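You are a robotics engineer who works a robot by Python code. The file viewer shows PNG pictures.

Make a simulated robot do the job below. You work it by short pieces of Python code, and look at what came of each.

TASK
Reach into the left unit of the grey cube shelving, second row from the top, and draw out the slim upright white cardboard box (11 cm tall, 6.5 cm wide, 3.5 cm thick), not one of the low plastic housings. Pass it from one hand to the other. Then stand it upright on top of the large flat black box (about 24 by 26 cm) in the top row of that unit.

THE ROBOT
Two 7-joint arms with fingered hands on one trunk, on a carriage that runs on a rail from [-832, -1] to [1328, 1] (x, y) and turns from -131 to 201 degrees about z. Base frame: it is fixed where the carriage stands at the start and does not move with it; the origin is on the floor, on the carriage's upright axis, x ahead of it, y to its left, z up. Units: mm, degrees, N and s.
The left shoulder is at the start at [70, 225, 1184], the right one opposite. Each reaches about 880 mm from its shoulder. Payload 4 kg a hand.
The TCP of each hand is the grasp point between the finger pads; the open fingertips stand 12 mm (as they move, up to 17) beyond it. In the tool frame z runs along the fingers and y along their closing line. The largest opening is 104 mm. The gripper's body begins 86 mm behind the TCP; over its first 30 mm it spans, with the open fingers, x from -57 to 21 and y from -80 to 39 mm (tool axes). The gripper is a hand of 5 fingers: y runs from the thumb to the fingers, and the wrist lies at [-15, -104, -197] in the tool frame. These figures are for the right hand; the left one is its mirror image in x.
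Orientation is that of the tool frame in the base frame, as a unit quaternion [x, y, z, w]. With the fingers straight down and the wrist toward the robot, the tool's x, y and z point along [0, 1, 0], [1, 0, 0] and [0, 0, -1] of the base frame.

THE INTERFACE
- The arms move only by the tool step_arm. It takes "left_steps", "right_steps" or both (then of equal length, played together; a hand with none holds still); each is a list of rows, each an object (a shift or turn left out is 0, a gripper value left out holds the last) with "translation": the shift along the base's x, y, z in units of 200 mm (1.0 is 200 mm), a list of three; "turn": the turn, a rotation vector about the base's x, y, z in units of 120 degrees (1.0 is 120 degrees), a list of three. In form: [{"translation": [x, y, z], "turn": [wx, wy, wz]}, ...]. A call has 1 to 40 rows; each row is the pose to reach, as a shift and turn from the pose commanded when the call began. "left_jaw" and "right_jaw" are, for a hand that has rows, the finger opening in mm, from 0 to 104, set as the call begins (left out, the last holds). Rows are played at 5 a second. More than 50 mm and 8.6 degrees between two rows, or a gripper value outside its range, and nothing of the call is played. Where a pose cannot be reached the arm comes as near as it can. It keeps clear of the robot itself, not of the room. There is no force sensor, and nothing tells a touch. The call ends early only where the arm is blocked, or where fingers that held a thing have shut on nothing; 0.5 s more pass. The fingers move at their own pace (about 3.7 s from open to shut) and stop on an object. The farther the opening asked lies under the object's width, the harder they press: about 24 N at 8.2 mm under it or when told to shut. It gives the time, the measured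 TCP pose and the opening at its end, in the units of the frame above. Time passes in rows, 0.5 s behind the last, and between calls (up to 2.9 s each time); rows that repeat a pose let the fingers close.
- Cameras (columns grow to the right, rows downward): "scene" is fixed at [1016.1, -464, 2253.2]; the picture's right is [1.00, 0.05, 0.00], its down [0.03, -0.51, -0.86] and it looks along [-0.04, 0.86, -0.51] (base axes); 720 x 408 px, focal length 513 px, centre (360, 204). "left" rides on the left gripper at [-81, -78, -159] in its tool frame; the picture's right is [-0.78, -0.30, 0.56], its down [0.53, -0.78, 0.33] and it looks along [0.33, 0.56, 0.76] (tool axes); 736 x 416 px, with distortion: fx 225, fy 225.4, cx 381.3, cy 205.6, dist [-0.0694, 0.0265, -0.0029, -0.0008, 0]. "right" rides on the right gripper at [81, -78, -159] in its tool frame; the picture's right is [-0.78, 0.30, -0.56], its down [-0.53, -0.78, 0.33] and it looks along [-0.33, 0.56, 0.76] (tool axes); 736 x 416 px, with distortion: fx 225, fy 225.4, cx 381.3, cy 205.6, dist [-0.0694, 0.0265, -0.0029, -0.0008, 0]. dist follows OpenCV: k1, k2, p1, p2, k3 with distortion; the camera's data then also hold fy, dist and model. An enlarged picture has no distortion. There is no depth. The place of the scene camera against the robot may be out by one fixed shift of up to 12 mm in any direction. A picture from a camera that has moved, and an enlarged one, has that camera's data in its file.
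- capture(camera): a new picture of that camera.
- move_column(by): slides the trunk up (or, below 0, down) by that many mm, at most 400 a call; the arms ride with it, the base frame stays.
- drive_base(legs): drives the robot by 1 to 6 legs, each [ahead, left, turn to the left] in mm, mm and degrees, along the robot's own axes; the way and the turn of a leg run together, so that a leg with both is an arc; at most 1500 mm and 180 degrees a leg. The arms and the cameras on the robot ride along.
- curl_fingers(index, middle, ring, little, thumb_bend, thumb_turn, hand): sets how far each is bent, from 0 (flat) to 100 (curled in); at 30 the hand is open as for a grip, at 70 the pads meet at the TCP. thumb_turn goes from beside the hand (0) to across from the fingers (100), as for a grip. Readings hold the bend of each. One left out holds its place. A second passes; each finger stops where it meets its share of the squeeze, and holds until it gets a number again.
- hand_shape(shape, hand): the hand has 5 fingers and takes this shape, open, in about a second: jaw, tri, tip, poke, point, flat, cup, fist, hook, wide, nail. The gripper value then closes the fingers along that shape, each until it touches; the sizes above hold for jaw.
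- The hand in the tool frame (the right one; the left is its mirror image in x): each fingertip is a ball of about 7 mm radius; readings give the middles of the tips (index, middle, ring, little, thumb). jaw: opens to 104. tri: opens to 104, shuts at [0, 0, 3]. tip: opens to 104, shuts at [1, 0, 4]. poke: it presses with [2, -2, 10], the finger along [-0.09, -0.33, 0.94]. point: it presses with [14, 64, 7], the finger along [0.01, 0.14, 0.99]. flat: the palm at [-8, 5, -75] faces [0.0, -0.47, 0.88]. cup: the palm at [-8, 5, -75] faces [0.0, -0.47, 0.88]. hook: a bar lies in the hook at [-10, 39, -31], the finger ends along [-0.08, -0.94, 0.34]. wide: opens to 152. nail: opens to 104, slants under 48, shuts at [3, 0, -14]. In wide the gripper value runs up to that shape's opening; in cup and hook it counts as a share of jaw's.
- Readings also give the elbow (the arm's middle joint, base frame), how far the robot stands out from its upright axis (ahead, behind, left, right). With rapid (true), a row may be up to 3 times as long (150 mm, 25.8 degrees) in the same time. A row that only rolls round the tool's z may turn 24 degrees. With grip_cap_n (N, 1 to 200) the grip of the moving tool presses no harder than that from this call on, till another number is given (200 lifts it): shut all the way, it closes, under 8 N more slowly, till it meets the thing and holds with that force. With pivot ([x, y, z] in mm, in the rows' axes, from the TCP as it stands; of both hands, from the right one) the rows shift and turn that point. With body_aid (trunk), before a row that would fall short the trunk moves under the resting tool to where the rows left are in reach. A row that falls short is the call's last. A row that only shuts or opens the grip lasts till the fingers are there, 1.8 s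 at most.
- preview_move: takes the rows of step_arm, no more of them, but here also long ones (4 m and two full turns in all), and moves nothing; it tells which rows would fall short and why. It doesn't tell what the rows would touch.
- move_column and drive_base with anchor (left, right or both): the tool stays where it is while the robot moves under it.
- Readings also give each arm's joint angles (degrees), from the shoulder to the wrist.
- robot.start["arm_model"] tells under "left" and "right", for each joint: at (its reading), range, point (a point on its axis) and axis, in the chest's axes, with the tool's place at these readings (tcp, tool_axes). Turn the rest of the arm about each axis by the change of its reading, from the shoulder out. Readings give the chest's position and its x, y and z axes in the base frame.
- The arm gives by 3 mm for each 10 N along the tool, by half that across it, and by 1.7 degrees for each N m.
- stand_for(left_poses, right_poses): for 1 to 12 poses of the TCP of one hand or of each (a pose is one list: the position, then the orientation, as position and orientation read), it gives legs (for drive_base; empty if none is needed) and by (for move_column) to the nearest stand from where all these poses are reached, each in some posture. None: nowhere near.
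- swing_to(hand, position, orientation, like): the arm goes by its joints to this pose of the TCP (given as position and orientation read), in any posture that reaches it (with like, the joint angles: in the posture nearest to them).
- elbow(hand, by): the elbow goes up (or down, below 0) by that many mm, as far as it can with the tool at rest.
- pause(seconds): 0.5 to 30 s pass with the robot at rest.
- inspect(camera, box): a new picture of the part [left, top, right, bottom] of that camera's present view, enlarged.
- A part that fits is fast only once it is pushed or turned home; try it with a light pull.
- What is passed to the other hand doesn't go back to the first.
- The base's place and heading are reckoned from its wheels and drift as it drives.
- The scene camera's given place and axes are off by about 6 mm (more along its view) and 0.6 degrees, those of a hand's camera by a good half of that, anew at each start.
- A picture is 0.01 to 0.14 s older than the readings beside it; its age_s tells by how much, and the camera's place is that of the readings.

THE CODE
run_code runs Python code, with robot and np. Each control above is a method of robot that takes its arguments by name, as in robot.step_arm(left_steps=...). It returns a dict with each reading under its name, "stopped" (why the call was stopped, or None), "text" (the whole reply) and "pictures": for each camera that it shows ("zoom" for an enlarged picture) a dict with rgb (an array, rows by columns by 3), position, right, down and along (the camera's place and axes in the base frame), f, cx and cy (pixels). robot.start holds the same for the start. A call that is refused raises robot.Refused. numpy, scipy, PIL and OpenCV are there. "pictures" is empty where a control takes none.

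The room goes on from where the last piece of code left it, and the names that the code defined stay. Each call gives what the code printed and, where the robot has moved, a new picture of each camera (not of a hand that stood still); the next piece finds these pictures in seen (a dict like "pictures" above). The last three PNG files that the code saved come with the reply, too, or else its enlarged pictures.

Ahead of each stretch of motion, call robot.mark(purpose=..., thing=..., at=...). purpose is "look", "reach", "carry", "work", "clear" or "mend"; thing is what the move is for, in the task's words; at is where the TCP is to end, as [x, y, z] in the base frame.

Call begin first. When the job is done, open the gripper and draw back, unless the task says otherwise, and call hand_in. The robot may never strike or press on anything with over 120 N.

Request:
begin()

```text
The code runs in /workdir/runs/start0.
t: 0.0
left_position: [660.2, 225.5, 1427.5]
left_orientation: [0.707, 0.707, 0.0, 0.0]
left_finger_gap: 103.7
left_shape: jaw
left_bend: [30.0, 30.0, 30.0, 30.0, 30.0, 97.0]
left_fingertips: [[-5.7, 58.2, 2.8], [11.7, 58.7, 4.5], [28.0, 59.6, -0.1], [43.6, 56.5, -19.0], [-0.6, -59.4, 1.8]]
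left_joint angles: [123.4, 5.3, -24.2, 20.1, 25.3, -104.7, 3.1]
left_elbow: [344.7, 250.0, 1386.5]
right_position: [450.1, 30.0, 1427.9]
right_orientation: [0.707, 0.707, -0.001, 0.0]
right_finger_gap: 103.5
right_shape: jaw
right_bend: [30.0, 30.0, 30.0, 30.0, 30.0, 97.0]
right_fingertips: [[6.0, 57.6, 3.2], [-10.8, 58.9, 3.6], [-27.7, 58.9, -0.4], [-42.4, 57.1, -18.4], [0.9, -59.0, 2.3]]
right_joint angles: [144.8, 7.1, -84.5, 66.4, -76.5, 103.8, -118.2]
right_elbow: [264.4, -247.2, 1460.9]
trunk travel left (down, up): [-679.0, 261.0]
robot x, y, heading: [1.6, 2.9, 0.0]
stands out: [1548.0, 1052.0, 312.0, 317.0]
chest position: [-0.0, 0.4, 1184.2]
chest axes: [[1.0, 0.0, 0.0], [0.0, 1.0, 0.0], [0.0, 0.0, 1.0]]
at 0 s; pictures: scene, right, left
```

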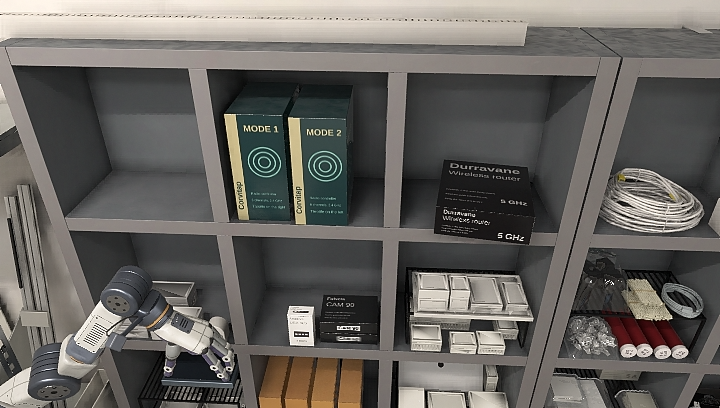

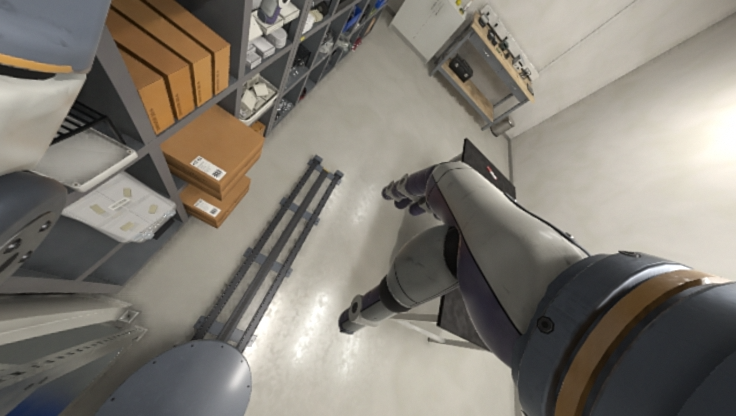

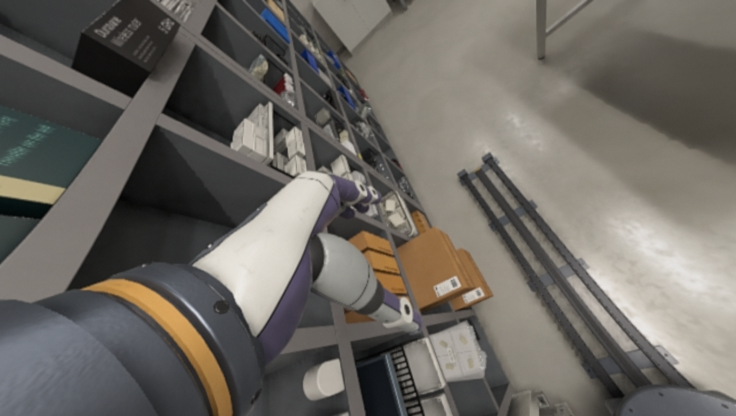

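```python
import json
s=robot.start
print(s.keys())
for k,v in s.items():
    if k not in('pictures','text'): print(k,v)
for c,p in s['pictures'].items():
    print(c,{k:v for k,v in p.items() if k!='rgb'})
z1=robot.inspect(camera='scene',box=[230,260,410,362])
z2=robot.inspect(camera='scene',box=[400,145,580,255])
z3=robot.inspect(camera='scene',box=[60,220,300,400])
for z in (z1,z2,z3):
    print({k:v for k,v in z['pictures']['zoom'].items() if k!='rgb'}, z['pictures']['zoom']['rgb'].shape)
```

```text
dict_keys(['stopped', 'text', 't', 'left_position', 'left_orientation', 'left_finger_gap', 'left_shape', 'left_bend', 'left_fingertips', 'left_joint angles', 'left_elbow', 'right_position', 'right_orientation', 'right_finger_gap', 'right_shape', 'right_bend', 'right_fingertips', 'right_joint angles', 'right_elbow', 'trunk travel left (down, up)', 'robot x, y, heading', 'stands out', 'chest position', 'chest axes', 'pictures', 'arm_model'])
stopped None
t 0.0
left_position [660.2, 225.5, 1427.5]
left_orientation [0.707, 0.707, 0.0, 0.0]
left_finger_gap 103.7
left_shape jaw
left_bend [30.0, 30.0, 30.0, 30.0, 30.0, 97.0]
left_fingertips [[-5.7, 58.2, 2.8], [11.7, 58.7, 4.5], [28.0, 59.6, -0.1], [43.6, 56.5, -19.0], [-0.6, -59.4, 1.8]]
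left_joint angles [123.4, 5.3, -24.2, 20.1, 25.3, -104.7, 3.1]
left_elbow [344.7, 250.0, 1386.5]
right_position [450.1, 30.0, 1427.9]
right_orientation [0.707, 0.707, -0.001, 0.0]
right_finger_gap 103.5
right_shape jaw
right_bend [30.0, 30.0, 30.0, 30.0, 30.0, 97.0]
right_fingertips [[6.0, 57.6, 3.2], [-10.8, 58.9, 3.6], [-27.7, 58.9, -0.4], [-42.4, 57.1, -18.4], [0.9, -59.0, 2.3]]
right_joint angles [144.8, 7.1, -84.5, 66.4, -76.5, 103.8, -118.2]
right_elbow [264.4, -247.2, 1460.9]
trunk travel left (down, up) [-679.0, 261.0]
robot x, y, heading [1.6, 2.9, 0.0]
stands out [1548.0, 1052.0, 312.0, 317.0]
chest position [-0.0, 0.4, 1184.2]
chest axes [[1.0, 0.0, 0.0], [0.0, 1.0, 0.0], [0.0, 0.0, 1.0]]
arm_model {'left': {'at': [123.41, 5.34, -24.15, 20.08, 25.31, -104.71, 3.1], 'range': [[-66.0, 170.0], [-23.0, 147.0], [-147.0, 147.0], [2.0, 144.0], [-164.0, 164.0], [-115.0, 115.0], [-172.0, 172.0]], 'point': [[70.0, 155.0, 0.0], [70.0, 225.0, 0.0], [154.7, 234.5, 55.9], [343.1, 248.5, 202.1], [421.0, 251.4, 271.4], [555.7, 240.0, 441.9], [588.8, 240.0, 398.0]], 'axis': [[0.0, -1.0, 0.0], [-0.5507, 0.0, 0.8347], [-0.8311, -0.0931, -0.5483], [0.2962, -0.9085, -0.2947], [-0.619, 0.0524, -0.7836], [-0.0432, -0.9985, -0.0327], [-0.6014, -0.0002, 0.799]], 'slides': [False, False, False, False, False, False, False], 'tcp': [660.1, 225.1, 244.6], 'tool_axes': [[-0.0001, 1.0, 0.0002], [1.0, 0.0001, -0.0006], [-0.0006, 0.0002, -1.0]]}, 'right': {'at': [144.84, 7.1, -84.54, 66.4, -76.46, 103.84, -118.19], 'range': [[-66.0, 170.0], [-23.0, 147.0], [-147.0, 147.0], [2.0, 144.0], [-164.0, 164.0], [-115.0, 115.0], [-172.0, 172.0]], 'point': [[70.0, -155.0, 0.0], [70.0, -225.0, 0.0], [128.2, -237.6, 82.8], [264.1, -247.3, 279.0], [297.4, -169.8, 340.4], [345.8, 16.4, 442.1], [378.9, 16.4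, 398.1]], 'axis': [[0.0, -1.0, 0.0], [0.8176, 0.0, -0.5758], [0.5714, -0.1236, 0.8113], [-0.8206, -0.0944, 0.5636], [0.2224, 0.8557, 0.4672], [-0.7039, 0.4725, -0.5303], [0.6018, 0.0001, -0.7987]], 'slides': [False, False, False, False, False, False, False], 'tcp': [450.2, 31.4, 244.8], 'tool_axes': [[0.0, 1.0, 0.0002], [1.0, 0.0, 0.0], [0.0, 0.0002, -1.0]]}}
scene {'position': array([1016.1, -464. , 2253.2]), 'right': array([0.9987, 0.0509, 0.    ]), 'down': array([ 0.0261, -0.5122, -0.8585]), 'along': array([-0.0437,  0.8574, -0.5128]), 'f': 513.4, 'cx': 360.0, 'cy': 204.0, 'age_s': 0.047}
right {'position': array([ 373.1,  113.9, 1586.8]), 'right': array([ 0.2968, -0.7761,  0.5563]), 'down': array([-0.7763, -0.5353, -0.3327]), 'along': array([ 0.5561, -0.3332, -0.7614]), 'f': 225.0, 'cx': 381.3, 'cy': 205.6, 'fy': 225.4, 'dist': array([-0.0694,  0.0265, -0.0029, -0.0008,  0.    ]), 'model': 'radial', 'age_s': 0.039}
left {'position': array([ 580.3,  144.3, 1586.8]), 'right': array([-0.2974, -0.7768, -0.5551]), 'down': array([-0.7777,  0.5344, -0.3311]), 'along': array([ 0.5538,  0.3333, -0.763 ]), 'f': 225.0, 'cx': 381.3, 'cy': 205.6, 'fy': 225.4, 'dist': array([-0.0694,  0.0265, -0.0029, -0.0008,  0.    ]), 'model': 'radial', 'age_s': 0.031}
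{'position': array([1016.1, -464. , 2253.2]), 'right': array([0.9987, 0.0509, 0.    ]), 'down': array([ 0.0261, -0.5122, -0.8585]), 'along': array([-0.0437,  0.8574, -0.5128]), 'f': 2053.5, 'cx': 520.0, 'cy': -224.0, 'age_s': 0.047} (408, 720, 3)
{'position': array([1016.1, -464. , 2253.2]), 'right': array([0.9987, 0.0509, 0.    ]), 'down': array([ 0.0261, -0.5122, -0.8585]), 'along': array([-0.0437,  0.8574, -0.5128]), 'f': 1904.1, 'cx': -122.2, 'cy': 218.8, 'age_s': 0.047} (408, 720, 3)
{'position': array([1016.1, -464. , 2253.2]), 'right': array([0.9987, 0.0509, 0.    ]), 'down': array([ 0.0261, -0.5122, -0.8585]), 'along': array([-0.0437,  0.8574, -0.5128]), 'f': 1163.6, 'cx': 768.0, 'cy': -36.3, 'age_s': 0.047} (408, 720, 3)
at 0 s; pictures: 002_zoom.png, 003_zoom.png, 004_zoom.png
```

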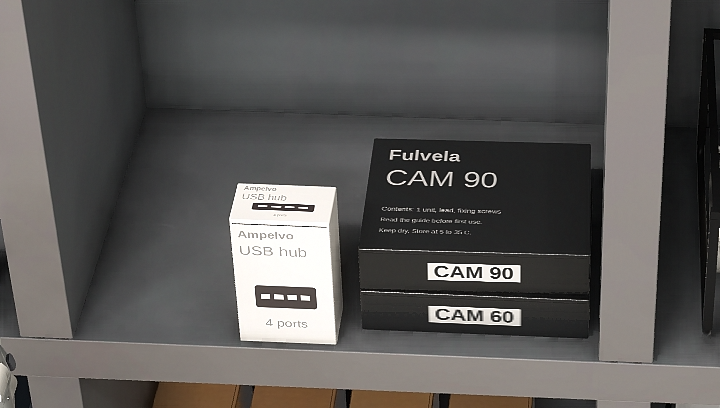

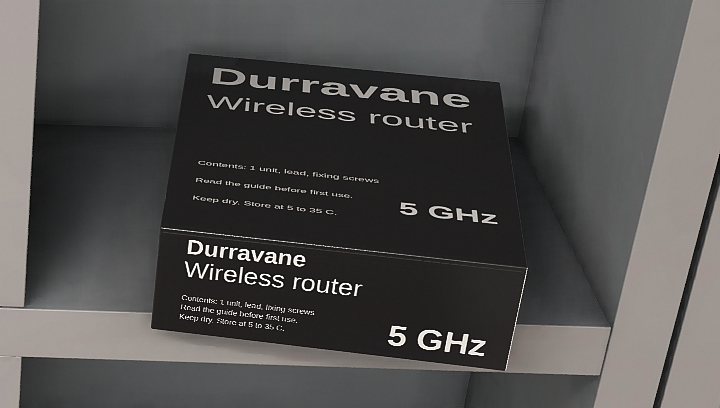

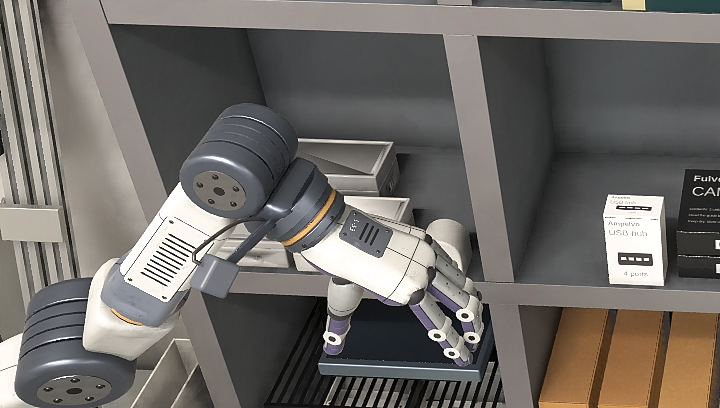

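```python
import cv2
from PIL import Image
from scipy.spatial.transform import Rotation as R
def ray(p,u,v):
    if 'dist' in p and p.get('dist') is not None:
        K=np.array([[p['f'],0,p['cx']],[0,p.get('fy',p['f']),p['cy']],[0,0,1]])
        x,y=cv2.undistortPointsIter(np.array([[[u,v]]],float),K,np.array(p['dist']),None,None,(3,100,1e-9))[0,0]
    else:
        x,y=(u-p['cx'])/p['f'],(v-p['cy'])/p.get('fy',p['f'])
    d=x*np.array(p['right'])+y*np.array(p['down'])+np.array(p['along'])
    return np.array(p['position'],float),d/np.linalg.norm(d)
def proj(p,P):
    P=np.atleast_2d(np.array(P,float))-p['position']
    c=np.stack([P@p['right'],P@p['down'],P@p['along']],1)
    K=np.array([[p['f'],0,p['cx']],[0,p.get('fy',p['f']),p['cy']],[0,0,1]])
    d=np.array(p['dist']) if p.get('dist') is not None else np.zeros(5)
    return cv2.projectPoints(c,np.zeros(3),np.zeros(3),K,d)[0][:,0]
def hit(p,u,v,ax,val):
    o,d=ray(p,u,v); return o+d*(val-o[ax])/d[ax]
def tri(*obs):
    A=np.zeros((3,3));b=np.zeros(3);rs=[]
    for p,u,v in obs:
        o,d=ray(p,u,v);M=np.eye(3)-np.outer(d,d);A+=M;b+=M@o;rs.append((o,M))
    X=np.linalg.solve(A,b)
    return X.round(1),[round(float(np.linalg.norm(M@(X-o))),1) for o,M in rs]
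np.set_printoptions(suppress=True,precision=3,linewidth=150)
S0=s['pictures']
Z1,Z2,Z3=[z['pictures']['zoom'] for z in (z1,z2,z3)]
L1=robot.inspect(camera='left',box=[40,0,260,140])['pictures']['zoom']
R1=robot.inspect(camera='right',box=[90,0,350,230])['pictures']['zoom']
L2=robot.inspect(camera='left',box=[260,200,520,416])['pictures']['zoom']
for z in (L1,R1,L2): print({k:v for k,v in z.items() if k!='rgb'})
```

```text
{'position': array([ 580.3,  144.3, 1586.8]), 'right': array([-0.297, -0.777, -0.555]), 'down': array([-0.778,  0.534, -0.331]), 'along': array([ 0.554,  0.333, -0.763]), 'f': 631.4, 'cx': 1024.2, 'cy': 596.9, 'age_s': 0.031}
{'position': array([ 373.1,  113.9, 1586.8]), 'right': array([ 0.297, -0.776,  0.556]), 'down': array([-0.776, -0.535, -0.333]), 'along': array([ 0.556, -0.333, -0.761]), 'f': 391.5, 'cx': 658.2, 'cy': 369.7, 'age_s': 0.039}
{'position': array([ 580.3,  144.3, 1586.8]), 'right': array([-0.297, -0.777, -0.555]), 'down': array([-0.778,  0.534, -0.331]), 'along': array([ 0.554,  0.333, -0.763]), 'f': 410.3, 'cx': 350.5, 'cy': 10.1, 'age_s': 0.031}
at 0 s; pictures: 005_zoom.png, 006_zoom.png, 007_zoom.png
```

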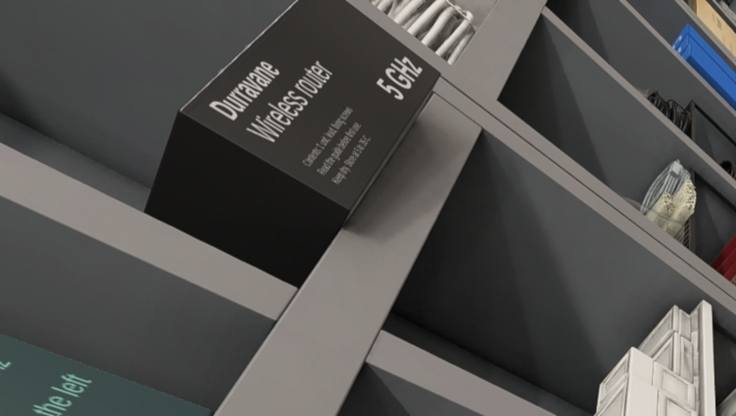

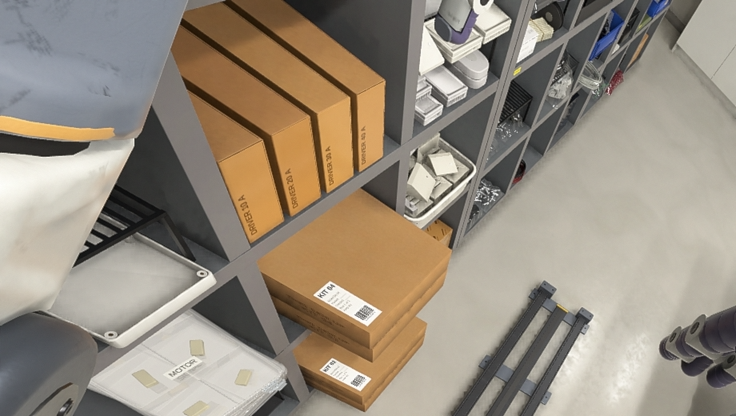

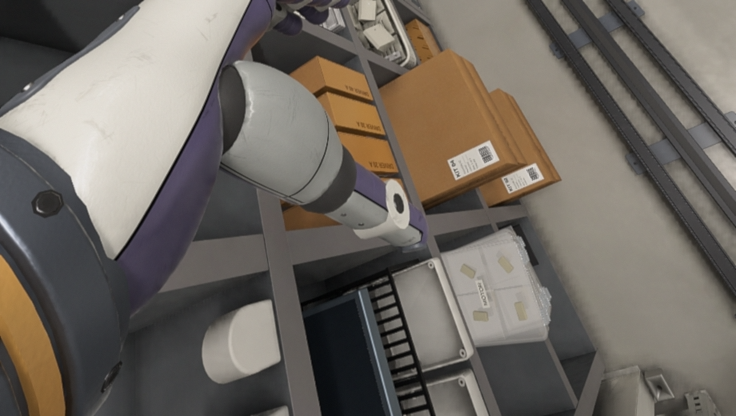

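```python
print('FLB',tri((Z2,151,328),(L1,346,226)))
print('FLT',tri((Z2,161,229),(L1,179,111)))
print('FRB',tri((Z2,507,371),(L1,441,73)))
print('div R top',tri((Z2,25,306),(L1,298,288)))
print('div R under',tri((Z2,20,357),(L1,381,330)))
print('right wall/shelf top',tri((Z2,611,327),(L1,437,92)))
print('right wall/shelf under',tri((Z2,601,375),(L1,482,128)))
Z4=robot.inspect(camera='scene',box=[200,200,420,380])['pictures']['zoom']
Z5=robot.inspect(camera='scene',box=[370,40,640,260])['pictures']['zoom']
Z6=robot.inspect(camera='scene',box=[255,290,375,358])['pictures']['zoom']
```

```text
FLB (array([1134.1,  501.9, 1600.4]), [2.6, 2.6])
FLT (array([1134.8,  491.9, 1674.6]), [4.7, 4.7])
FRB (array([1338.2,  460. , 1602.9]), [4.7, 4.7])
div R top (array([1058.8,  510.7, 1605. ]), [5.4, 5.4])
div R under (array([1056.9,  509.9, 1567.5]), [5.3, 5.3])
right wall/shelf top (array([1412. ,  508.7, 1601.8]), [6.2, 6.2])
right wall/shelf under (array([1413. ,  510.4, 1566.3]), [5.1, 5.1])
at 0 s; pictures: 008_zoom.png, 009_zoom.png, 010_zoom.png
```

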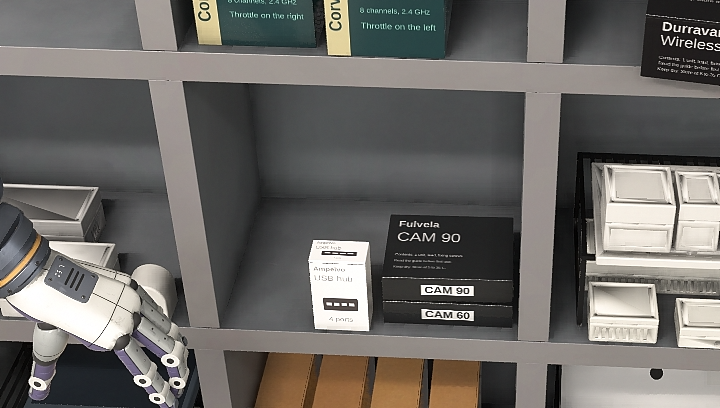

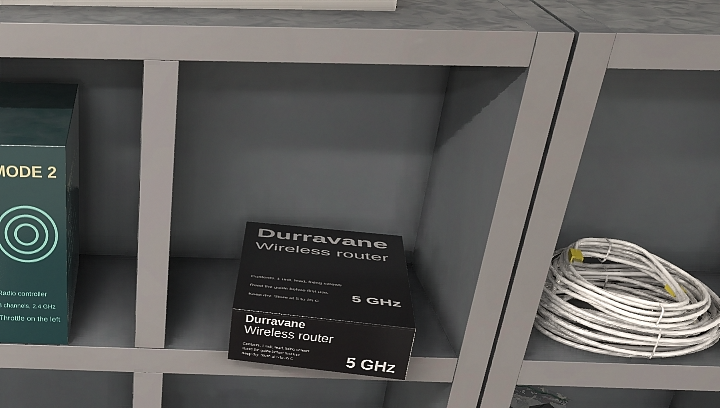

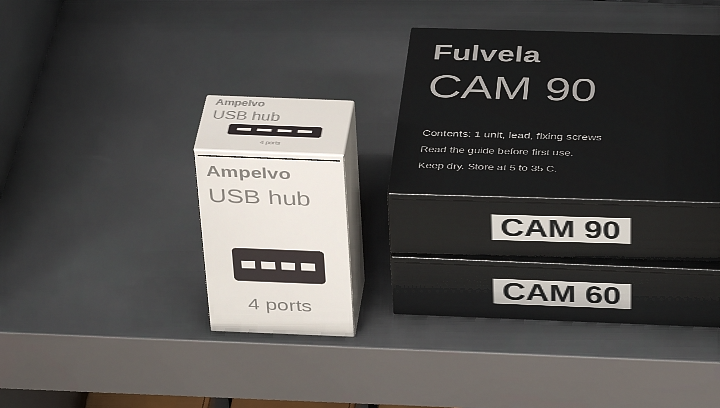

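```python
Yf=510
for n,(p,u,v) in dict(c2_TL=(Z4,183,82),c2_TR=(Z4,525,92),c2_BL=(Z4,219,328),c2_BR=(Z4,518,341),c2BL_z1=(Z1,73,338),c2BR_z1=(Z1,599,361),c2_under=(Z4,223,351),divL=(Z4,190,327),divR=(Z4,549,342),
   t_TL=(Z5,179,61),t_TR=(Z5,529,67),t_BL=(Z5,164,348),t_BR=(Z5,458,358)).items():
    print(n,hit(p,u,v,1,Yf))
z2s=hit(Z1,73,338,1,Yf)[2]
for n,(p,u,v) in dict(wFLB=(Z6,211,331),wFRB=(Z6,355,336),wBRB=(Z6,364,281),camFLB=(Z6,393,313),camFRB=(Z1,588,338),back=(Z1,147,108)).items():
    print(n,hit(p,u,v,2,z2s))
for n,(p,u,v) in dict(wFLT=(Z6,194,150),wFRT=(Z6,344,155),wBRT=(Z6,355,101),wBLT=(Z6,206,95)).items():
    print(n,hit(p,u,v,2,z2s+110))
for n,(p,u,v) in dict(FLB=(Z2,151,328),FRB=(Z2,507,371),back=(Z2,520,137)).items():
    print(n,hit(p,u,v,2,1603))
for zz in (1675,1680,1685):
  print(zz,[hit(Z2,u,v,2,zz) for u,v in ((161,229),(527,267),(499,83),(189,54))])
```

```text
c2_TL [ 667.037  510.    1574.088]
c2_TR [1019.097  510.    1574.069]
c2_BL [ 664.516  510.    1220.997]
c2_BR [1018.981  510.    1218.546]
c2BL_z1 [ 665.819  510.    1221.804]
c2BR_z1 [1019.044  510.    1219.232]
c2_under [ 665.016  510.    1182.491]
divL [ 629.688  510.    1220.803]
divR [1055.295  510.    1218.866]
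t_TL [1057.143  510.    1965.184]
t_TR [1411.291  510.    1964.381]
t_BL [1055.6    510.    1610.924]
t_BR [1409.637  510.    1608.397]
wFLB [ 778.692  513.349 1221.804]
wFRB [ 843.376  513.662 1221.804]
wBRB [ 843.214  547.098 1221.804]
camFLB [ 858.7    528.261 1221.804]
camFRB [1011.292  527.607 1221.804]
back [ 666.467  747.442 1221.804]
wFLT [ 779.398  511.515 1331.804]
wFRT [ 843.959  511.742 1331.804]
wBRT [ 844.358  545.515 1331.804]
wBLT [ 778.705  546.011 1331.804]
FLB [1133.048  502.364 1603.   ]
FRB [1338.617  467.848 1603.   ]
back [1415.047  760.895 1603.   ]
1675 [array([1133.414,  499.55 , 1675.   ]), array([1337.867,  468.192, 1675.   ]), array([1374.947,  701.865, 1675.   ]), array([1170.726,  735.988, 1675.   ])]
1680 [array([1132.4  ,  491.217, 1680.   ]), array([1335.085,  460.13 , 1680.   ]), array([1371.843,  691.783, 1680.   ]), array([1169.388,  725.611, 1680.   ])]
1685 [array([1131.385,  482.885, 1685.   ]), array([1332.302,  452.069, 1685.   ]), array([1368.74 ,  681.701, 1685.   ]), array([1168.051,  715.234, 1685.   ])]
at 0 s; pictures: none, as the robot has not moved
```

```python
AM=s['arm_model']
def fk(hand,q):
    m=AM[hand];Rm=np.eye(3);t=np.zeros(3);pts=[];axs=[]
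    for i in range(7):
        p=np.array(m['point'][i]);a=np.array(m['axis'][i]);a=a/np.linalg.norm(a)
        pts.append(Rm@p+t);axs.append(Rm@a)
        Ri=R.from_rotvec(a*np.radians(q[i]-m['at'][i])).as_matrix()
        t=Rm@(p-Ri@p)+t;Rm=Rm@Ri
    return Rm@np.array(m['tcp'])+t,Rm@np.array(m['tool_axes']).T,np.array(pts),np.array(axs)
for h in('left','right'):
    print(h,fk(h,np.zeros(7)))
def Rz(a): return R.from_euler('z',a,degrees=True).as_matrix()
def top(az):  # fingers down, tool y at azimuth az
    return Rz(az)@np.array([[0,1,0],[1,0,0],[0,0,-1.]])
def side(hand,az,pitch): # tool z at azimuth az, pitched down, index on top
    p=np.radians(pitch);z=np.array([np.cos(p),0,-np.sin(p)]);up=np.array([np.sin(p),0,np.cos(p)])
    x=up if hand=='right' else -up
    return Rz(az)@np.stack([x,np.cross(z,x),z],1)
def Q(M): return R.from_matrix(M).as_quat().round(5).tolist()
pick=[816,529,1312]+Q(top(90))
print(robot.stand_for(left_poses=[pick])['text'])
for az in (90,110,127):
    print(az,robot.stand_for(right_poses=[[1250,580,1750]+Q(side('right',az,10))])['text'])
    print(az,robot.stand_for(left_poses=[pick],right_poses=[[1250,580,1750]+Q(side('right',az,10))])['text'])
r=robot.preview_move(left_steps=[{'translation':[(816-300-660)/200,(529-225)/200,(1312-1427)/200],'turn':[0,0,90/120]}])
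print(r)
# low things
pr=S0['right']
for n,(u,v) in dict(kit_tl=(371,347),kit_tr=(452,250),kit_bl=(372,362),kit_shelf=(258,262),kit2_tl=(363,397),kit2_tr=(427,322)).items():
    print(n,[hit(R1,u,v,2,z).round() for z in (540,440,150)])
print(tri((R1,371,347),(L2,521,160)),tri((R1,363,397),(L2,555,176)))
for u,v in ((200,340),(240,352),(252,385),(245,414),(150,362),(110,398)):
    print([hit(pr,u,v,2,z).round() for z in (100,200,300)])
```

```text
left (array([  34.885,  210.077, -880.349]), array([[-0.   ,  0.799, -0.602],
       [ 1.   ,  0.   ,  0.   ],
       [ 0.   , -0.602, -0.799]]), array([[  70.   ,  155.   ,    0.   ],
       [  70.   ,  225.   ,    0.   ],
       [  70.025,  225.014, -101.927],
       [  90.08 ,  225.024, -339.967],
       [  70.113,  225.011, -442.342],
       [  70.102,  225.016, -659.929],
       [  70.153,  225.009, -714.909]]), array([[ 0., -1.,  0.],
       [ 1.,  0.,  0.],
       [-0., -0.,  1.],
       [ 0., -1., -0.],
       [-0., -0.,  1.],
       [-0., -1.,  0.],
       [-0., -0.,  1.]]))
right (array([  34.858, -209.953, -880.45 ]), array([[-0.   ,  0.799, -0.602],
       [ 1.   ,  0.   ,  0.   ],
       [ 0.   , -0.602, -0.799]]), array([[  70.   , -155.   ,    0.   ],
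       [  70.   , -225.   ,    0.   ],
       [  70.1  , -224.994, -101.989],
       [  90.073, -224.962, -340.02 ],
       [  70.148, -224.923, -442.431],
       [  70.133, -224.9  , -660.045],
       [  70.16 , -224.934, -715.105]]), array([[ 0., -1.,  0.],
       [-1.,  0., -0.],
       [ 0.,  0., -1.],
       [ 0., -1., -0.],
       [ 0., -0., -1.],
       [-0., -1., -0.],
       [ 0.,  0., -1.]]))
legs: [[299.3, 0.2, 0.0]]
by: 100.0
90 legs: [[749.3, 0.5, 0.0], [0.0, 0.0, 90.0]]
by: 200.0
90 legs: [[749.3, 0.5, 0.0], [0.0, 0.0, 90.0]]
by: 200.0
110 legs: [[824.3, 0.6, 0.0], [0.0, 0.0, 90.0]]
by: 200.0
110 legs: [[824.3, 0.6, 0.0], [0.0, 0.0, 90.0]]
by: 200.0
127 legs: [[824.3, 0.6, 0.0], [0.0, 0.0, 90.0]]
by: 200.0
127 legs: [[824.3, 0.6, 0.0], [0.0, 0.0, 90.0]]
by: 200.0
{'stopped': None, 'text': 'every row is in reach\nleft fingertips at the last pose, as now bent (base frame): [[522.0, 587.0, 1310.0], [505.0, 588.0, 1309.0], [488.0, 589.0, 1313.0], [473.0, 586.0, 1332.0], [516.0, 470.0, 1311.0]]', 'every row is in reach': '', 'left fingertips at the last pose, as now bent (base frame)': [[522.0, 587.0, 1310.0], [505.0, 588.0, 1309.0], [488.0, 589.0, 1313.0], [473.0, 586.0, 1332.0], [516.0, 470.0, 1311.0]], 'pictures': {}}
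kit_tl [array([722., 357., 540.]), array([755., 380., 440.]), array([852., 448., 150.])]
kit_tr [array([1073.,  377.,  540.]), array([1140.,  402.,  440.]), array([1334.,  475.,  150.])]
kit_bl [array([692., 334., 540.]), array([723., 355., 440.]), array([811., 417., 150.])]
kit_shelf [array([767., 627., 540.]), array([805., 676., 440.]), array([914., 819., 150.])]
kit2_tl [array([615., 301., 540.]), array([638., 318., 440.]), array([705., 370., 150.])]
kit2_tr [array([847., 304., 540.]), array([893., 322., 440.]), array([1024.,  375.,  150.])]
(array([710.5, 339.1, 579.3]), [8.9, 8.9]) (array([679.7, 337.4, 270.7]), [11.4, 11.4])
[array([185.,  99., 100.]), array([197., 100., 200.]), array([210., 101., 300.])]
[array([188., -94., 100.]), array([201., -80., 200.]), array([213., -66., 300.])]
[array([  77., -226.,  100.]), array([  97., -203.,  200.]), array([ 117., -180.,  300.])]
[array([ -31., -260.,  100.]), array([  -4., -235.,  200.]), array([  23., -210.,  300.])]
[array([ 67., 215., 100.]), array([ 87., 208., 200.]), array([108., 201., 300.])]
[array([-48., 244., 100.]), array([-20., 235., 200.]), array([  8., 226., 300.])]
at 0 s; pictures: scene
```

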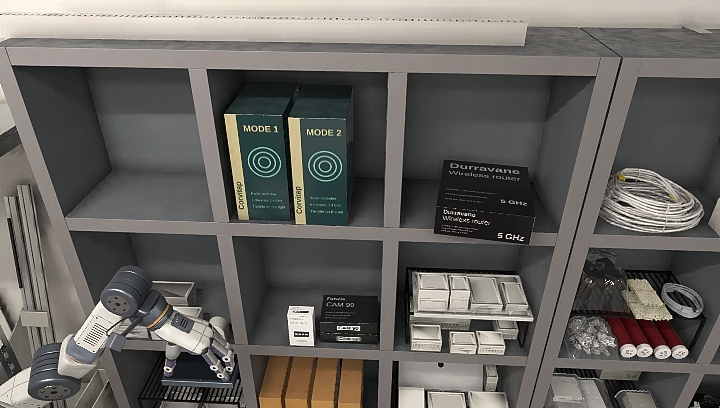

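```python
from scipy.spatial.transform import Slerp
from scipy.interpolate import PchipInterpolator
RNG=np.array(AM['left']['range'])
def ik(hand,q,P,M,it=60):
    q=np.array(q,float)
    for k in range(it):
        p,Rm,pts,axs=fk(hand,q)
        e=np.r_[(P-p)/300,R.from_matrix(M@Rm.T).as_rotvec()]
        J=np.vstack([np.cross(axs,p-pts).T/300,axs.T])
        Ji=J.T@np.linalg.inv(J@J.T+1e-4*np.eye(6))
        mid=RNG.mean(1);hw=(RNG[:,1]-RNG[:,0])/2
        g=-((q-mid)/hw)**5*0.05*(k<10)
        dq=Ji@e+(np.eye(7)-Ji@J)@g
        q=np.clip(q+np.degrees(dq)*min(1,0.2/max(1e-9,abs(dq).max())),RNG[:,0],RNG[:,1])
        if k>10 and np.linalg.norm(e)<1e-4:break
    return q,np.linalg.norm(e)
def sim(hand,q,wps,n=10):
    # wps in the chest frame
    for name,P,M in wps:
        p0,M0,_,_=fk(hand,q);sl=Slerp([0,1],R.from_matrix([M0,M]));em=0
        for t in np.linspace(0,1,n+1)[1:]:
            q,e=ik(hand,q,p0+(np.array(P)-p0)*t,sl(t).as_matrix());em=max(em,e)
        pts=fk(hand,q)[2]
        print(hand,name,'q',q.round(),'err',round(em,3),'elbow',pts[3].round(),'r',np.hypot(*pts[3][:2]).round(),'wrist',pts[5].round())
    return q
zc=1184+220
ql=sim('left',s['left_joint angles'],[('col',[660,225,1428-zc],top(0)),('pre',[596,400,1375-zc],top(90)),('pick',[596,529,1312-zc],top(90)),('ho',[560,170,1345-zc],top(90)),('up',[555,200,1410-zc],top(90)),('away',[480,330,1380-zc],top(60)),('stow',[310,170,1050-zc],top(0))])
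qr=sim('right',s['right_joint angles'],[('col',[450,30,1428-zc],top(0)),('ready',[555,40,1335-zc],side('right',90,10)),('ho',[555,170,1325-zc],side('right',90,10)),('back',[540,0,1350-zc],side('right',80,10)),('preplace',[480,-130,1765-zc],side('right',45,10)),('place',[652,-27,1750-zc],side('right',45,10))])
```

```text
left col q [  91.   33.  -50.   79.   57. -100.   33.] err 0.0 elbow [363. 397.  19.] r 538.0 wrist [555. 240. 221.]
left pre q [ 118.   43. -106.   77.   74. -115.  111.] err 0.0 elbow [302. 445. 118.] r 538.0 wrist [581. 296. 168.]
left pick q [ 113.   54. -110.   72.   66. -102.  100.] err 0.0 elbow [268. 490.  79.] r 559.0 wrist [581. 425. 105.]
left ho q [ 125.   18. -118.   83.  103. -111.  142.] err 0.0 elbow [346. 314. 179.] r 467.0 wrist [545.  66. 138.]
left up q [ 134.   19. -123.   81.  107. -111.  133.] err 0.0 elbow [311. 320. 221.] r 446.0 wrist [540.  96. 203.]
left away q [ 138.   56. -116.  115.   84. -107.  108.] err 0.0 elbow [215. 496. 146.] r 541.0 wrist [415. 247. 173.]
left stow q [  68.   56. -118.  144.    7.  -89.  105.] err 0.281 elbow [257. 496. -87.] r 559.0 wrist [ 229.  190. -180.]
right col q [133.  17. -95. 106. -85.  85. -91.] err 0.0 elbow [ 312. -304.  226.] r 436.0 wrist [346.  15. 221.]
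right ready q [  66.   43.  -70.  115. -145.   23.  -56.] err 0.0 elbow [ 313. -442.  -99.] r 542.0 wrist [ 451. -157.  -49.]
right ho q [  48.   12.  -52.  105. -151.   42.  -76.] err 0.0 elbow [ 330. -281. -213.] r 433.0 wrist [451. -27. -59.]
right back q [  36.   29.  -31.  125. -144.   51.  -80.] err 0.0 elbow [ 260. -380. -236.] r 461.0 wrist [ 403. -176.  -34.]
right preplace q [ 122.   38.  -49.  106. -120.   97.  -47.] err 0.0 elbow [ 297. -424.  158.] r 518.0 wrist [ 267. -195.  381.]
right place q [ 127.   23.  -78.   79. -124.   69.  -42.] err 0.0 elbow [ 322. -340.  198.] r 468.0 wrist [439. -92. 366.]
at 0 s; pictures: none, as the robot has not moved
```

```python
ST={}
def show(r):
    global ST
    ST=r
    print('stopped:',r['stopped'],'t',r.get('t'))
    for h in('left','right'):
        print(h,r[h+'_position'],r[h+'_orientation'],'gap',r[h+'_finger_gap'],'q',r[h+'_joint angles'],'elbow',r[h+'_elbow'])
    print('base',r['robot x, y, heading'],'chest',r['chest position'],'out',r['stands out'])
robot.mark(purpose='reach',thing='slim upright white cardboard box',at=[816,529,1312])
r=robot.move_column(by=240,anchor='both');show(r)
if r['stopped'] is None and r['left_elbow'][1]<430:
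    r=robot.drive_base(legs=[[120,0,0]]);show(r)
```

```text
stopped: None t 4.0
left [659.6, 225.2, 1428.2] [0.707, 0.707, 0.0, 0.0] gap 103.7 q [76.9, 19.7, -22.9, 81.4, 31.8, -112.2, 19.7] elbow [390.2, 330.0, 1369.2]
right [449.8, 30.1, 1427.5] [0.707, 0.707, -0.001, 0.0] gap 103.5 q [130.2, 16.7, -94.1, 108.4, -88.1, 86.0, -88.4] elbow [323.7, -301.7, 1635.8]
base [1.6, 2.9, 0.0] chest [0.8, -1.1, 1422.9] out [1548.0, 1052.0, 405.0, 360.0]
stopped: None t 5.9
left [780.9, 225.6, 1427.6] [0.707, 0.707, -0.001, -0.001] gap 103.7 q [77.0, 19.7, -22.9, 81.3, 31.8, -112.2, 19.7] elbow [510.5, 332.1, 1368.5]
right [570.5, 32.2, 1427.6] [0.707, 0.707, -0.001, 0.0] gap 103.5 q [130.3, 16.6, -94.0, 108.3, -87.9, 86.1, -88.5] elbow [444.8, -302.4, 1635.5]
base [117.7, 0.3, -0.0] chest [119.6, -0.9, 1422.1] out [1428.0, 1172.0, 405.0, 359.0]
at 6 s; pictures: scene, right, left
```

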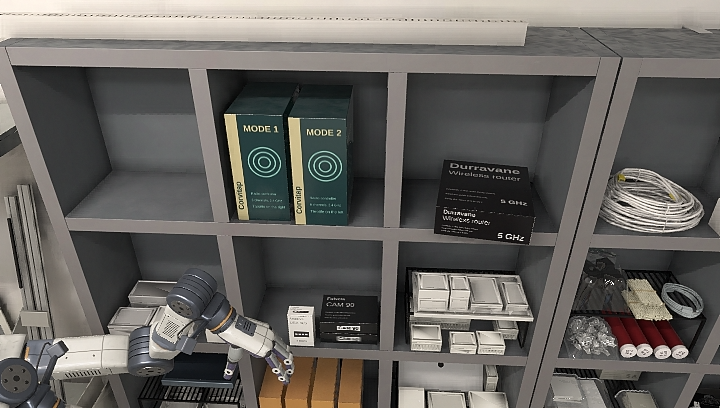

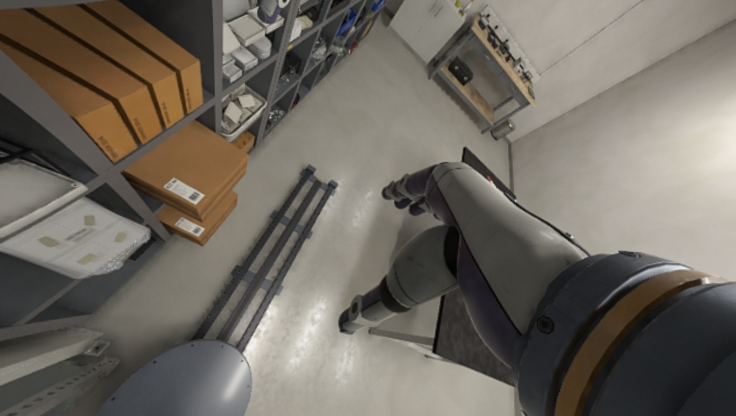

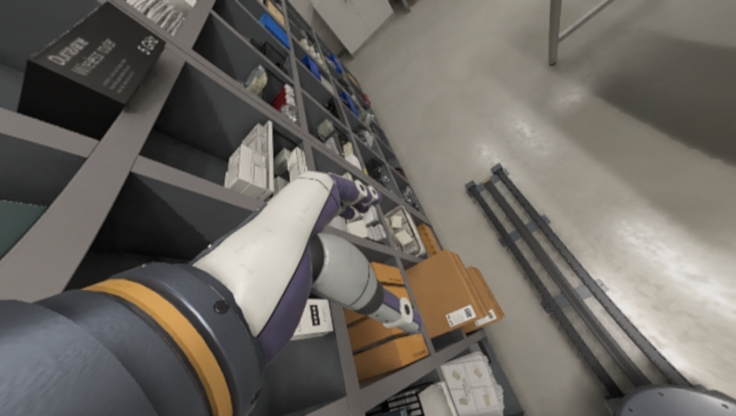

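```python
from scipy.spatial.transform import RotationSpline
def Ry(a): return R.from_euler('y',a,degrees=True).as_matrix()
def Rx(a): return R.from_euler('x',a,degrees=True).as_matrix()
def cur(h): return np.array(ST[h+'_position'],float),R.from_quat(ST[h+'_orientation']).as_matrix()
def path(start,wps,n,ts=None):
    P=np.array([start[0]]+[np.array(w[0],float) for w in wps]);Ms=[start[1]]+[w[1] for w in wps]
    rv=np.array([R.from_matrix(M@Ms[0].T).as_rotvec() for M in Ms])
    if ts is None:
        d=[max(np.linalg.norm(P[i+1]-P[i]),3*np.degrees(R.from_matrix(Ms[i+1]@Ms[i].T).magnitude()),1e-3) for i in range(len(wps))]
        ts=np.r_[0,np.cumsum(d)]/np.sum(d)
    u=np.linspace(0,1,n+1)[1:];u=0.25*u+0.75*(3*u**2-2*u**3)
    return PchipInterpolator(ts,P)(u),PchipInterpolator(ts,rv)(u)
def rows(h,wps,n,ts=None,start=None,hold=0,wait=0):
    st=start or cur(h)
    Ps,rvs=path(st,wps,n,ts)
    out=[{'translation':((p-st[0])/200).tolist(),'turn':(np.degrees(v)/120).tolist()} for p,v in zip(Ps,rvs)]
    dp=np.linalg.norm(np.diff(np.vstack([st[0],Ps]),axis=0),axis=1).max()
    rr=R.from_rotvec(np.vstack([np.zeros(3),rvs]));da=np.degrees((rr[1:]*rr[:-1].inv()).magnitude()).max()
    print(h,'rows',n,'max step',round(dp,1),'mm',round(da,1),'deg')
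    return [{'translation':[0,0,0],'turn':[0,0,0]}]*wait+out+[out[-1]]*hold
MG=Ry(-15)@top(90)
print(MG)
L3=robot.inspect(camera='left',box=[0,0,240,150])['pictures']['zoom']
L4=robot.inspect(camera='left',box=[260,270,400,360])['pictures']['zoom']
rl=rows('left',[([814,400,1372],MG)],15)
print(robot.preview_move(left_steps=rl)['text'])
print(robot.preview_move(left_steps=rows('left',[([814,400,1372],MG),([816,529,1365],MG),([816,529,1314],MG)],25))['text'])
```

```text
[[-0.966  0.     0.259]
 [ 0.     1.     0.   ]
 [-0.259  0.    -0.966]]
left rows 15 max step 17.0 mm 8.3 deg
every row is in reach
left fingertips at the last pose, as now bent (base frame): [[820.0, 458.0, 1371.0], [804.0, 459.0, 1366.0], [786.0, 460.0, 1365.0], [767.0, 457.0, 1380.0], [814.0, 341.0, 1370.0]]
left rows 25 max step 30.4 mm 9.1 deg
every row is in reach
left fingertips at the last pose, as now bent (base frame): [[822.0, 587.0, 1313.0], [806.0, 588.0, 1308.0], [788.0, 589.0, 1307.0], [769.0, 586.0, 1322.0], [816.0, 470.0, 1312.0]]
at 6 s; pictures: scene, 023_zoom.png, 024_zoom.png
```

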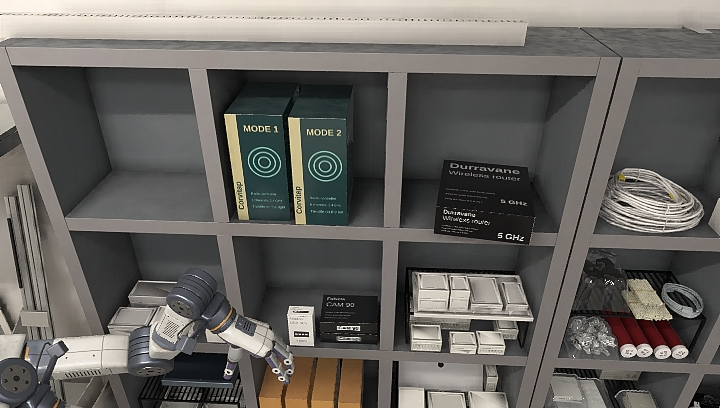

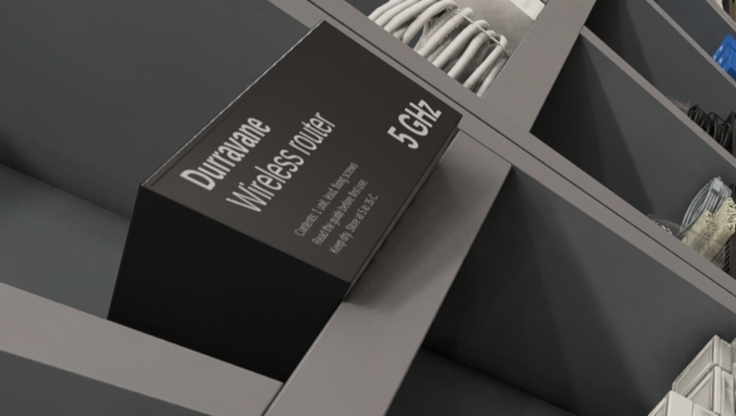

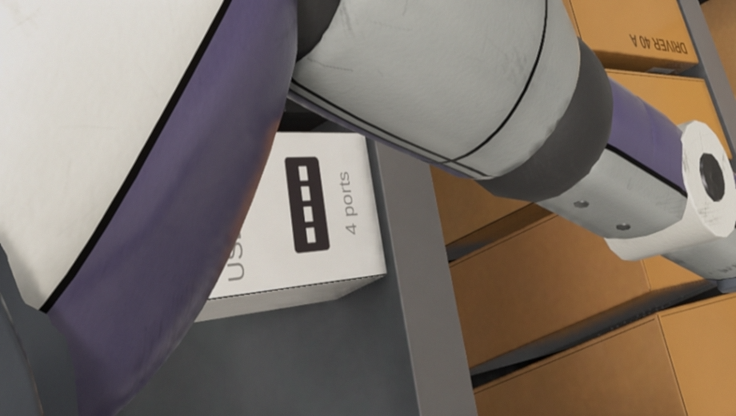

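```python
print(tri((Z6,211,331),(L4,386,273)),tri((Z6,355,336),(L4,366,135)))
print('router',tri((Z2,151,328),(L3,345,296)),tri((Z2,161,229),(L3,140,185)),tri((Z2,527,267),(L3,324,20)),tri((Z2,507,371),(L3,463,117)))
robot.mark(purpose='reach',thing='slim upright white cardboard box',at=[816,529,1314])
r=robot.step_arm(left_steps=rows('left',[([814,405,1372],MG)],16),left_jaw=80);show(r)
print(r['left_fingertips'])
```

```text
(array([ 780. ,  505.5, 1223.1]), [4.8, 4.8]) (array([ 843.6,  509.5, 1218.4]), [5.4, 5.4])
router (array([1133.3,  499.5, 1603.7]), [1.2, 1.2]) (array([1134.2,  491.6, 1676.8]), [3.0, 3.0]) (array([1336.9,  459.6, 1676.7]), [3.4, 3.4]) (array([1337.5,  460.4, 1605. ]), [2.8, 2.8])
left rows 16 max step 16.3 mm 7.8 deg
stopped: None t 9.6
left [812.7, 405.7, 1373.8] [0.0, 0.991, 0.001, 0.131] gap 78.1 q [85.7, 34.1, -53.8, 64.9, 26.2, -115.1, 98.9] elbow [480.0, 402.3, 1414.5]
right [570.2, 32.2, 1427.8] [0.707, 0.707, -0.001, 0.0] gap 103.5 q [130.3, 16.6, -94.1, 108.4, -88.0, 86.0, -88.4] elbow [444.8, -302.4, 1635.5]
base [117.6, 0.3, -0.0] chest [119.4, -0.9, 1422.5] out [1428.0, 1172.0, 480.0, 359.0]
[[-5.6, 47.5, 4.5], [11.8, 47.1, 4.3], [26.9, 47.5, -0.8], [43.3, 47.3, -13.1], [-0.6, -48.3, 3.2]]
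at 10 s; pictures: scene, left
```

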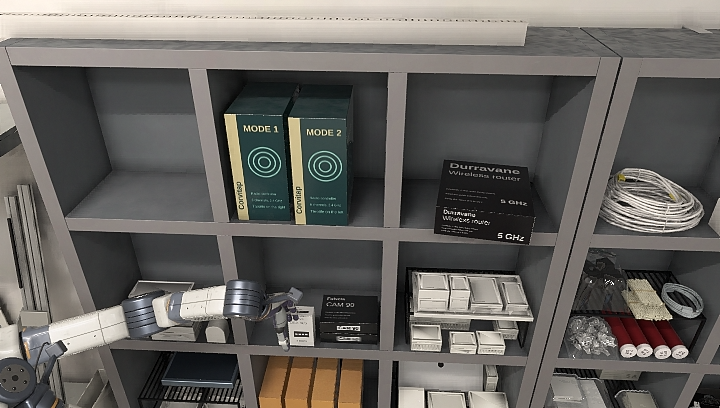

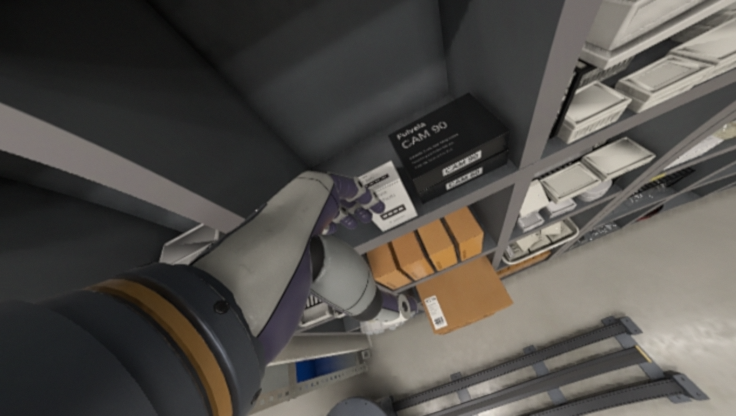

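```python
def chest():
    return np.array(ST['chest position']),np.array(ST['chest axes']).T
def swivel_ik(hand,P,M,sw,C=None,flip=None):
    # sw: 0 elbow down, 90 out, 180 up; P, M in the base frame
    c,Rc=C or chest()
    p=Rc.T@(np.array(P,float)-c);Mc=Rc.T@M
    sg=1 if hand=='left' else -1
    W=p+Mc@np.array([15*sg,-104.4,-197.3]);S=np.array([70,225*sg,0.])
    d=np.linalg.norm(W-S);a=np.hypot(340,20);b=np.hypot(320,20)
    if d>a+b-0.5: return None
    q4=np.degrees(np.pi-np.arccos((a*a+b*b-d*d)/(2*a*b))+np.arctan2(20,340)+np.arctan2(20,320))
    u=(W-S)/d;dn=np.array([0,0,-1.]);dn=dn-u*(dn@u);dn/=np.linalg.norm(dn);out=np.cross(u,dn)*sg
    e=dn*np.cos(np.radians(sw))+out*np.sin(np.radians(sw))
    E0=np.array([20,0,-340.]);W0=E0+Ry(-q4)@np.array([-20,0,-320.]);u0=W0/np.linalg.norm(W0);e0=E0-u0*(E0@u0);e0/=np.linalg.norm(e0)
    Rs=np.stack([u,e,np.cross(u,e)],1)@np.stack([u0,e0,np.cross(u0,e0)],1).T
    a1,a2,a3=R.from_matrix(Rs).as_euler('YXZ',degrees=True)
    q123=[-a1,a2*sg,a3*sg]
    Rw=(Rs@Ry(-q4)).T@Mc@fk(hand,np.zeros(7))[1].T
    b1,b2,b3=R.from_matrix(Rw).as_euler('ZYZ',degrees=True)
    if flip is None: flip=(hand=='right')
    if flip: b1,b2,b3=(b1+360)%360-180,-b2,(b3+360)%360-180
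    q=np.array(q123+[q4,b1*sg,-b2,b3*sg])
    return q,c+Rc@(S+Rs@E0),c+Rc@W
def scan(hand,P,M,sws=range(-30,160,15),C=None,flip=None):
    for sw in sws:
        o=swivel_ik(hand,P,M,sw,C,flip)
        if o is None: print('out of reach');return
        q,E,W=o;mg=np.minimum(q-RNG[:,0],RNG[:,1]-q).min()
        print(sw,q.round(),'E',E.round(),'W',W.round(),'margin',round(mg))
scan('left',*cur('left'));print()
scan('left',[816,527,1362],MG);print()
scan('left',[816,527,1314],MG)
L5=robot.inspect(camera='left',box=[330,140,490,250])['pictures']['zoom']
L6=robot.inspect(camera='left',box=[340,60,640,260])['pictures']['zoom']
Z7=robot.inspect(camera='scene',box=[90,240,350,380])['pictures']['zoom']
```

```text
-30 [ 76.  -7.  28.  65. -66. -99.  54.] E [ 522.  190. 1360.] W [ 747.  301. 1560.] margin 16
-15 [  74.   -0.   15.   65.  -52. -106.   59.] E [ 521.  228. 1345.] W [ 747.  301. 1560.] margin 9
0 [  72.    7.    2.   65.  -38. -112.   65.] E [ 517.  269. 1339.] W [ 747.  301. 1560.] margin 3
15 [  73.   15.  -11.   65.  -22. -116.   73.] E [ 510.  310. 1345.] W [ 747.  301. 1560.] margin -1
30 [  75.   23.  -24.   65.   -6. -118.   82.] E [ 501.  347. 1360.] W [ 747.  301. 1560.] margin -3
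45 [  80.   29.  -39.   65.   11. -117.   91.] E [ 490.  379. 1385.] W [ 747.  301. 1560.] margin -2
60 [  87.   35.  -55.   65.   28. -114.   99.] E [ 479.  403. 1417.] W [ 747.  301. 1560.] margin 1
75 [  95.   38.  -73.   65.   43. -110.  107.] E [ 468.  418. 1454.] W [ 747.  301. 1560.] margin 5
90 [ 105.   39.  -92.   65.   57. -103.  112.] E [ 457.  422. 1494.] W [ 747.  301. 1560.] margin 12
105 [ 115.   37. -111.   65.   70.  -96.  116.] E [ 448.  415. 1534.] W [ 747.  301. 1560.] margin 19
120 [ 123.   33. -129.   65.   83.  -88.  118.] E [ 442.  398. 1571.] W [ 747.  301. 1560.] margin 18
135 [ 129.   28. -145.   65.   95.  -80.  118.] E [ 437.  372. 1603.] W [ 747.  301. 1560.] margin 2
150 [ 133.   21. -159.   65.  108.  -72.  116.] E [ 436.  338. 1628.] W [ 747.  301. 1560.] margin -12

-30 [ 80.   7.  31.  53. -58. -91.  52.] E [ 523.  274. 1378.] W [ 750.  423. 1549.] margin 24
-15 [ 77.  13.  18.  53. -45. -96.  57.] E [ 516.  304. 1366.] W [ 750.  423. 1549.] margin 19
0 [  75.   19.    5.   53.  -30. -101.   62.] E [ 505.  336. 1361.] W [ 750.  423. 1549.] margin 14
15 [  76.   25.   -9.   53.  -16. -103.   68.] E [ 493.  367. 1366.] W [ 750.  423. 1549.] margin 12
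30 [  78.   32.  -23.   53.   -1. -104.   76.] E [ 480.  396. 1378.] W [ 750.  423. 1549.] margin 11
45 [  82.   37.  -39.   53.   14. -103.   83.] E [ 467.  420. 1398.] W [ 750.  423. 1549.] margin 12
60 [  88.   42.  -57.   53.   29. -101.   89.] E [ 455.  437. 1425.] W [ 750.  423. 1549.] margin 14
75 [ 96.  44. -76.  53.  43. -97.  95.] E [ 445.  447. 1455.] W [ 750.  423. 1549.] margin 18
90 [105.  45. -96.  53.  57. -92.  99.] E [ 437.  449. 1488.] W [ 750.  423. 1549.] margin 23
105 [ 114.   43. -115.   53.   70.  -85.  102.] E [ 432.  442. 1521.] W [ 750.  423. 1549.] margin 30
120 [ 121.   39. -133.   53.   83.  -79.  104.] E [ 430.  428. 1551.] W [ 750.  423. 1549.] margin 14
135 [ 126.   34. -150.   53.   97.  -72.  104.] E [ 431.  407. 1577.] W [ 750.  423. 1549.] margin -3
150 [ 129.   28. -165.   53.  110.  -65.  102.] E [ 436.  380. 1598.] W [ 750.  423. 1549.] margin -18

-30 [ 74.   5.  33.  57. -57. -88.  53.] E [ 518.  267. 1344.] W [ 750.  423. 1501.] margin 27
-15 [ 71.  12.  20.  57. -44. -94.  58.] E [ 509.  299. 1330.] W [ 750.  423. 1501.] margin 21
0 [ 69.  18.   7.  57. -30. -98.  63.] E [ 497.  333. 1326.] W [ 750.  423. 1501.] margin 17
15 [  69.   25.   -6.   57.  -16. -101.   70.] E [ 485.  367. 1330.] W [ 750.  423. 1501.] margin 14
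30 [  71.   32.  -21.   57.   -1. -102.   78.] E [ 472.  398. 1344.] W [ 750.  423. 1501.] margin 13
45 [  75.   38.  -36.   57.   13. -101.   85.] E [ 460.  424. 1366.] W [ 750.  423. 1501.] margin 14
60 [ 81.  43. -54.  57.  28. -99.  92.] E [ 449.  443. 1394.] W [ 750.  423. 1501.] margin 16
75 [ 90.  46. -73.  57.  41. -95.  98.] E [ 440.  455. 1427.] W [ 750.  423. 1501.] margin 20
90 [100.  47. -94.  57.  55. -89. 103.] E [ 434.  458. 1463.] W [ 750.  423. 1501.] margin 26
105 [ 109.   45. -114.   57.   68.  -83.  106.] E [ 431.  452. 1499.] W [ 750.  423. 1501.] margin 32
120 [ 117.   41. -133.   57.   80.  -76.  108.] E [ 432.  437. 1532.] W [ 750.  423. 1501.] margin 14
135 [ 123.   36. -149.   57.   93.  -69.  109.] E [ 435.  415. 1560.] W [ 750.  423. 1501.] margin -2
150 [ 126.   30. -164.   57.  107.  -61.  107.] E [ 442.  387. 1582.] W [ 750.  423. 1501.] margin -17
at 10 s; pictures: 030_zoom.png, 031_zoom.png, 032_zoom.png
```

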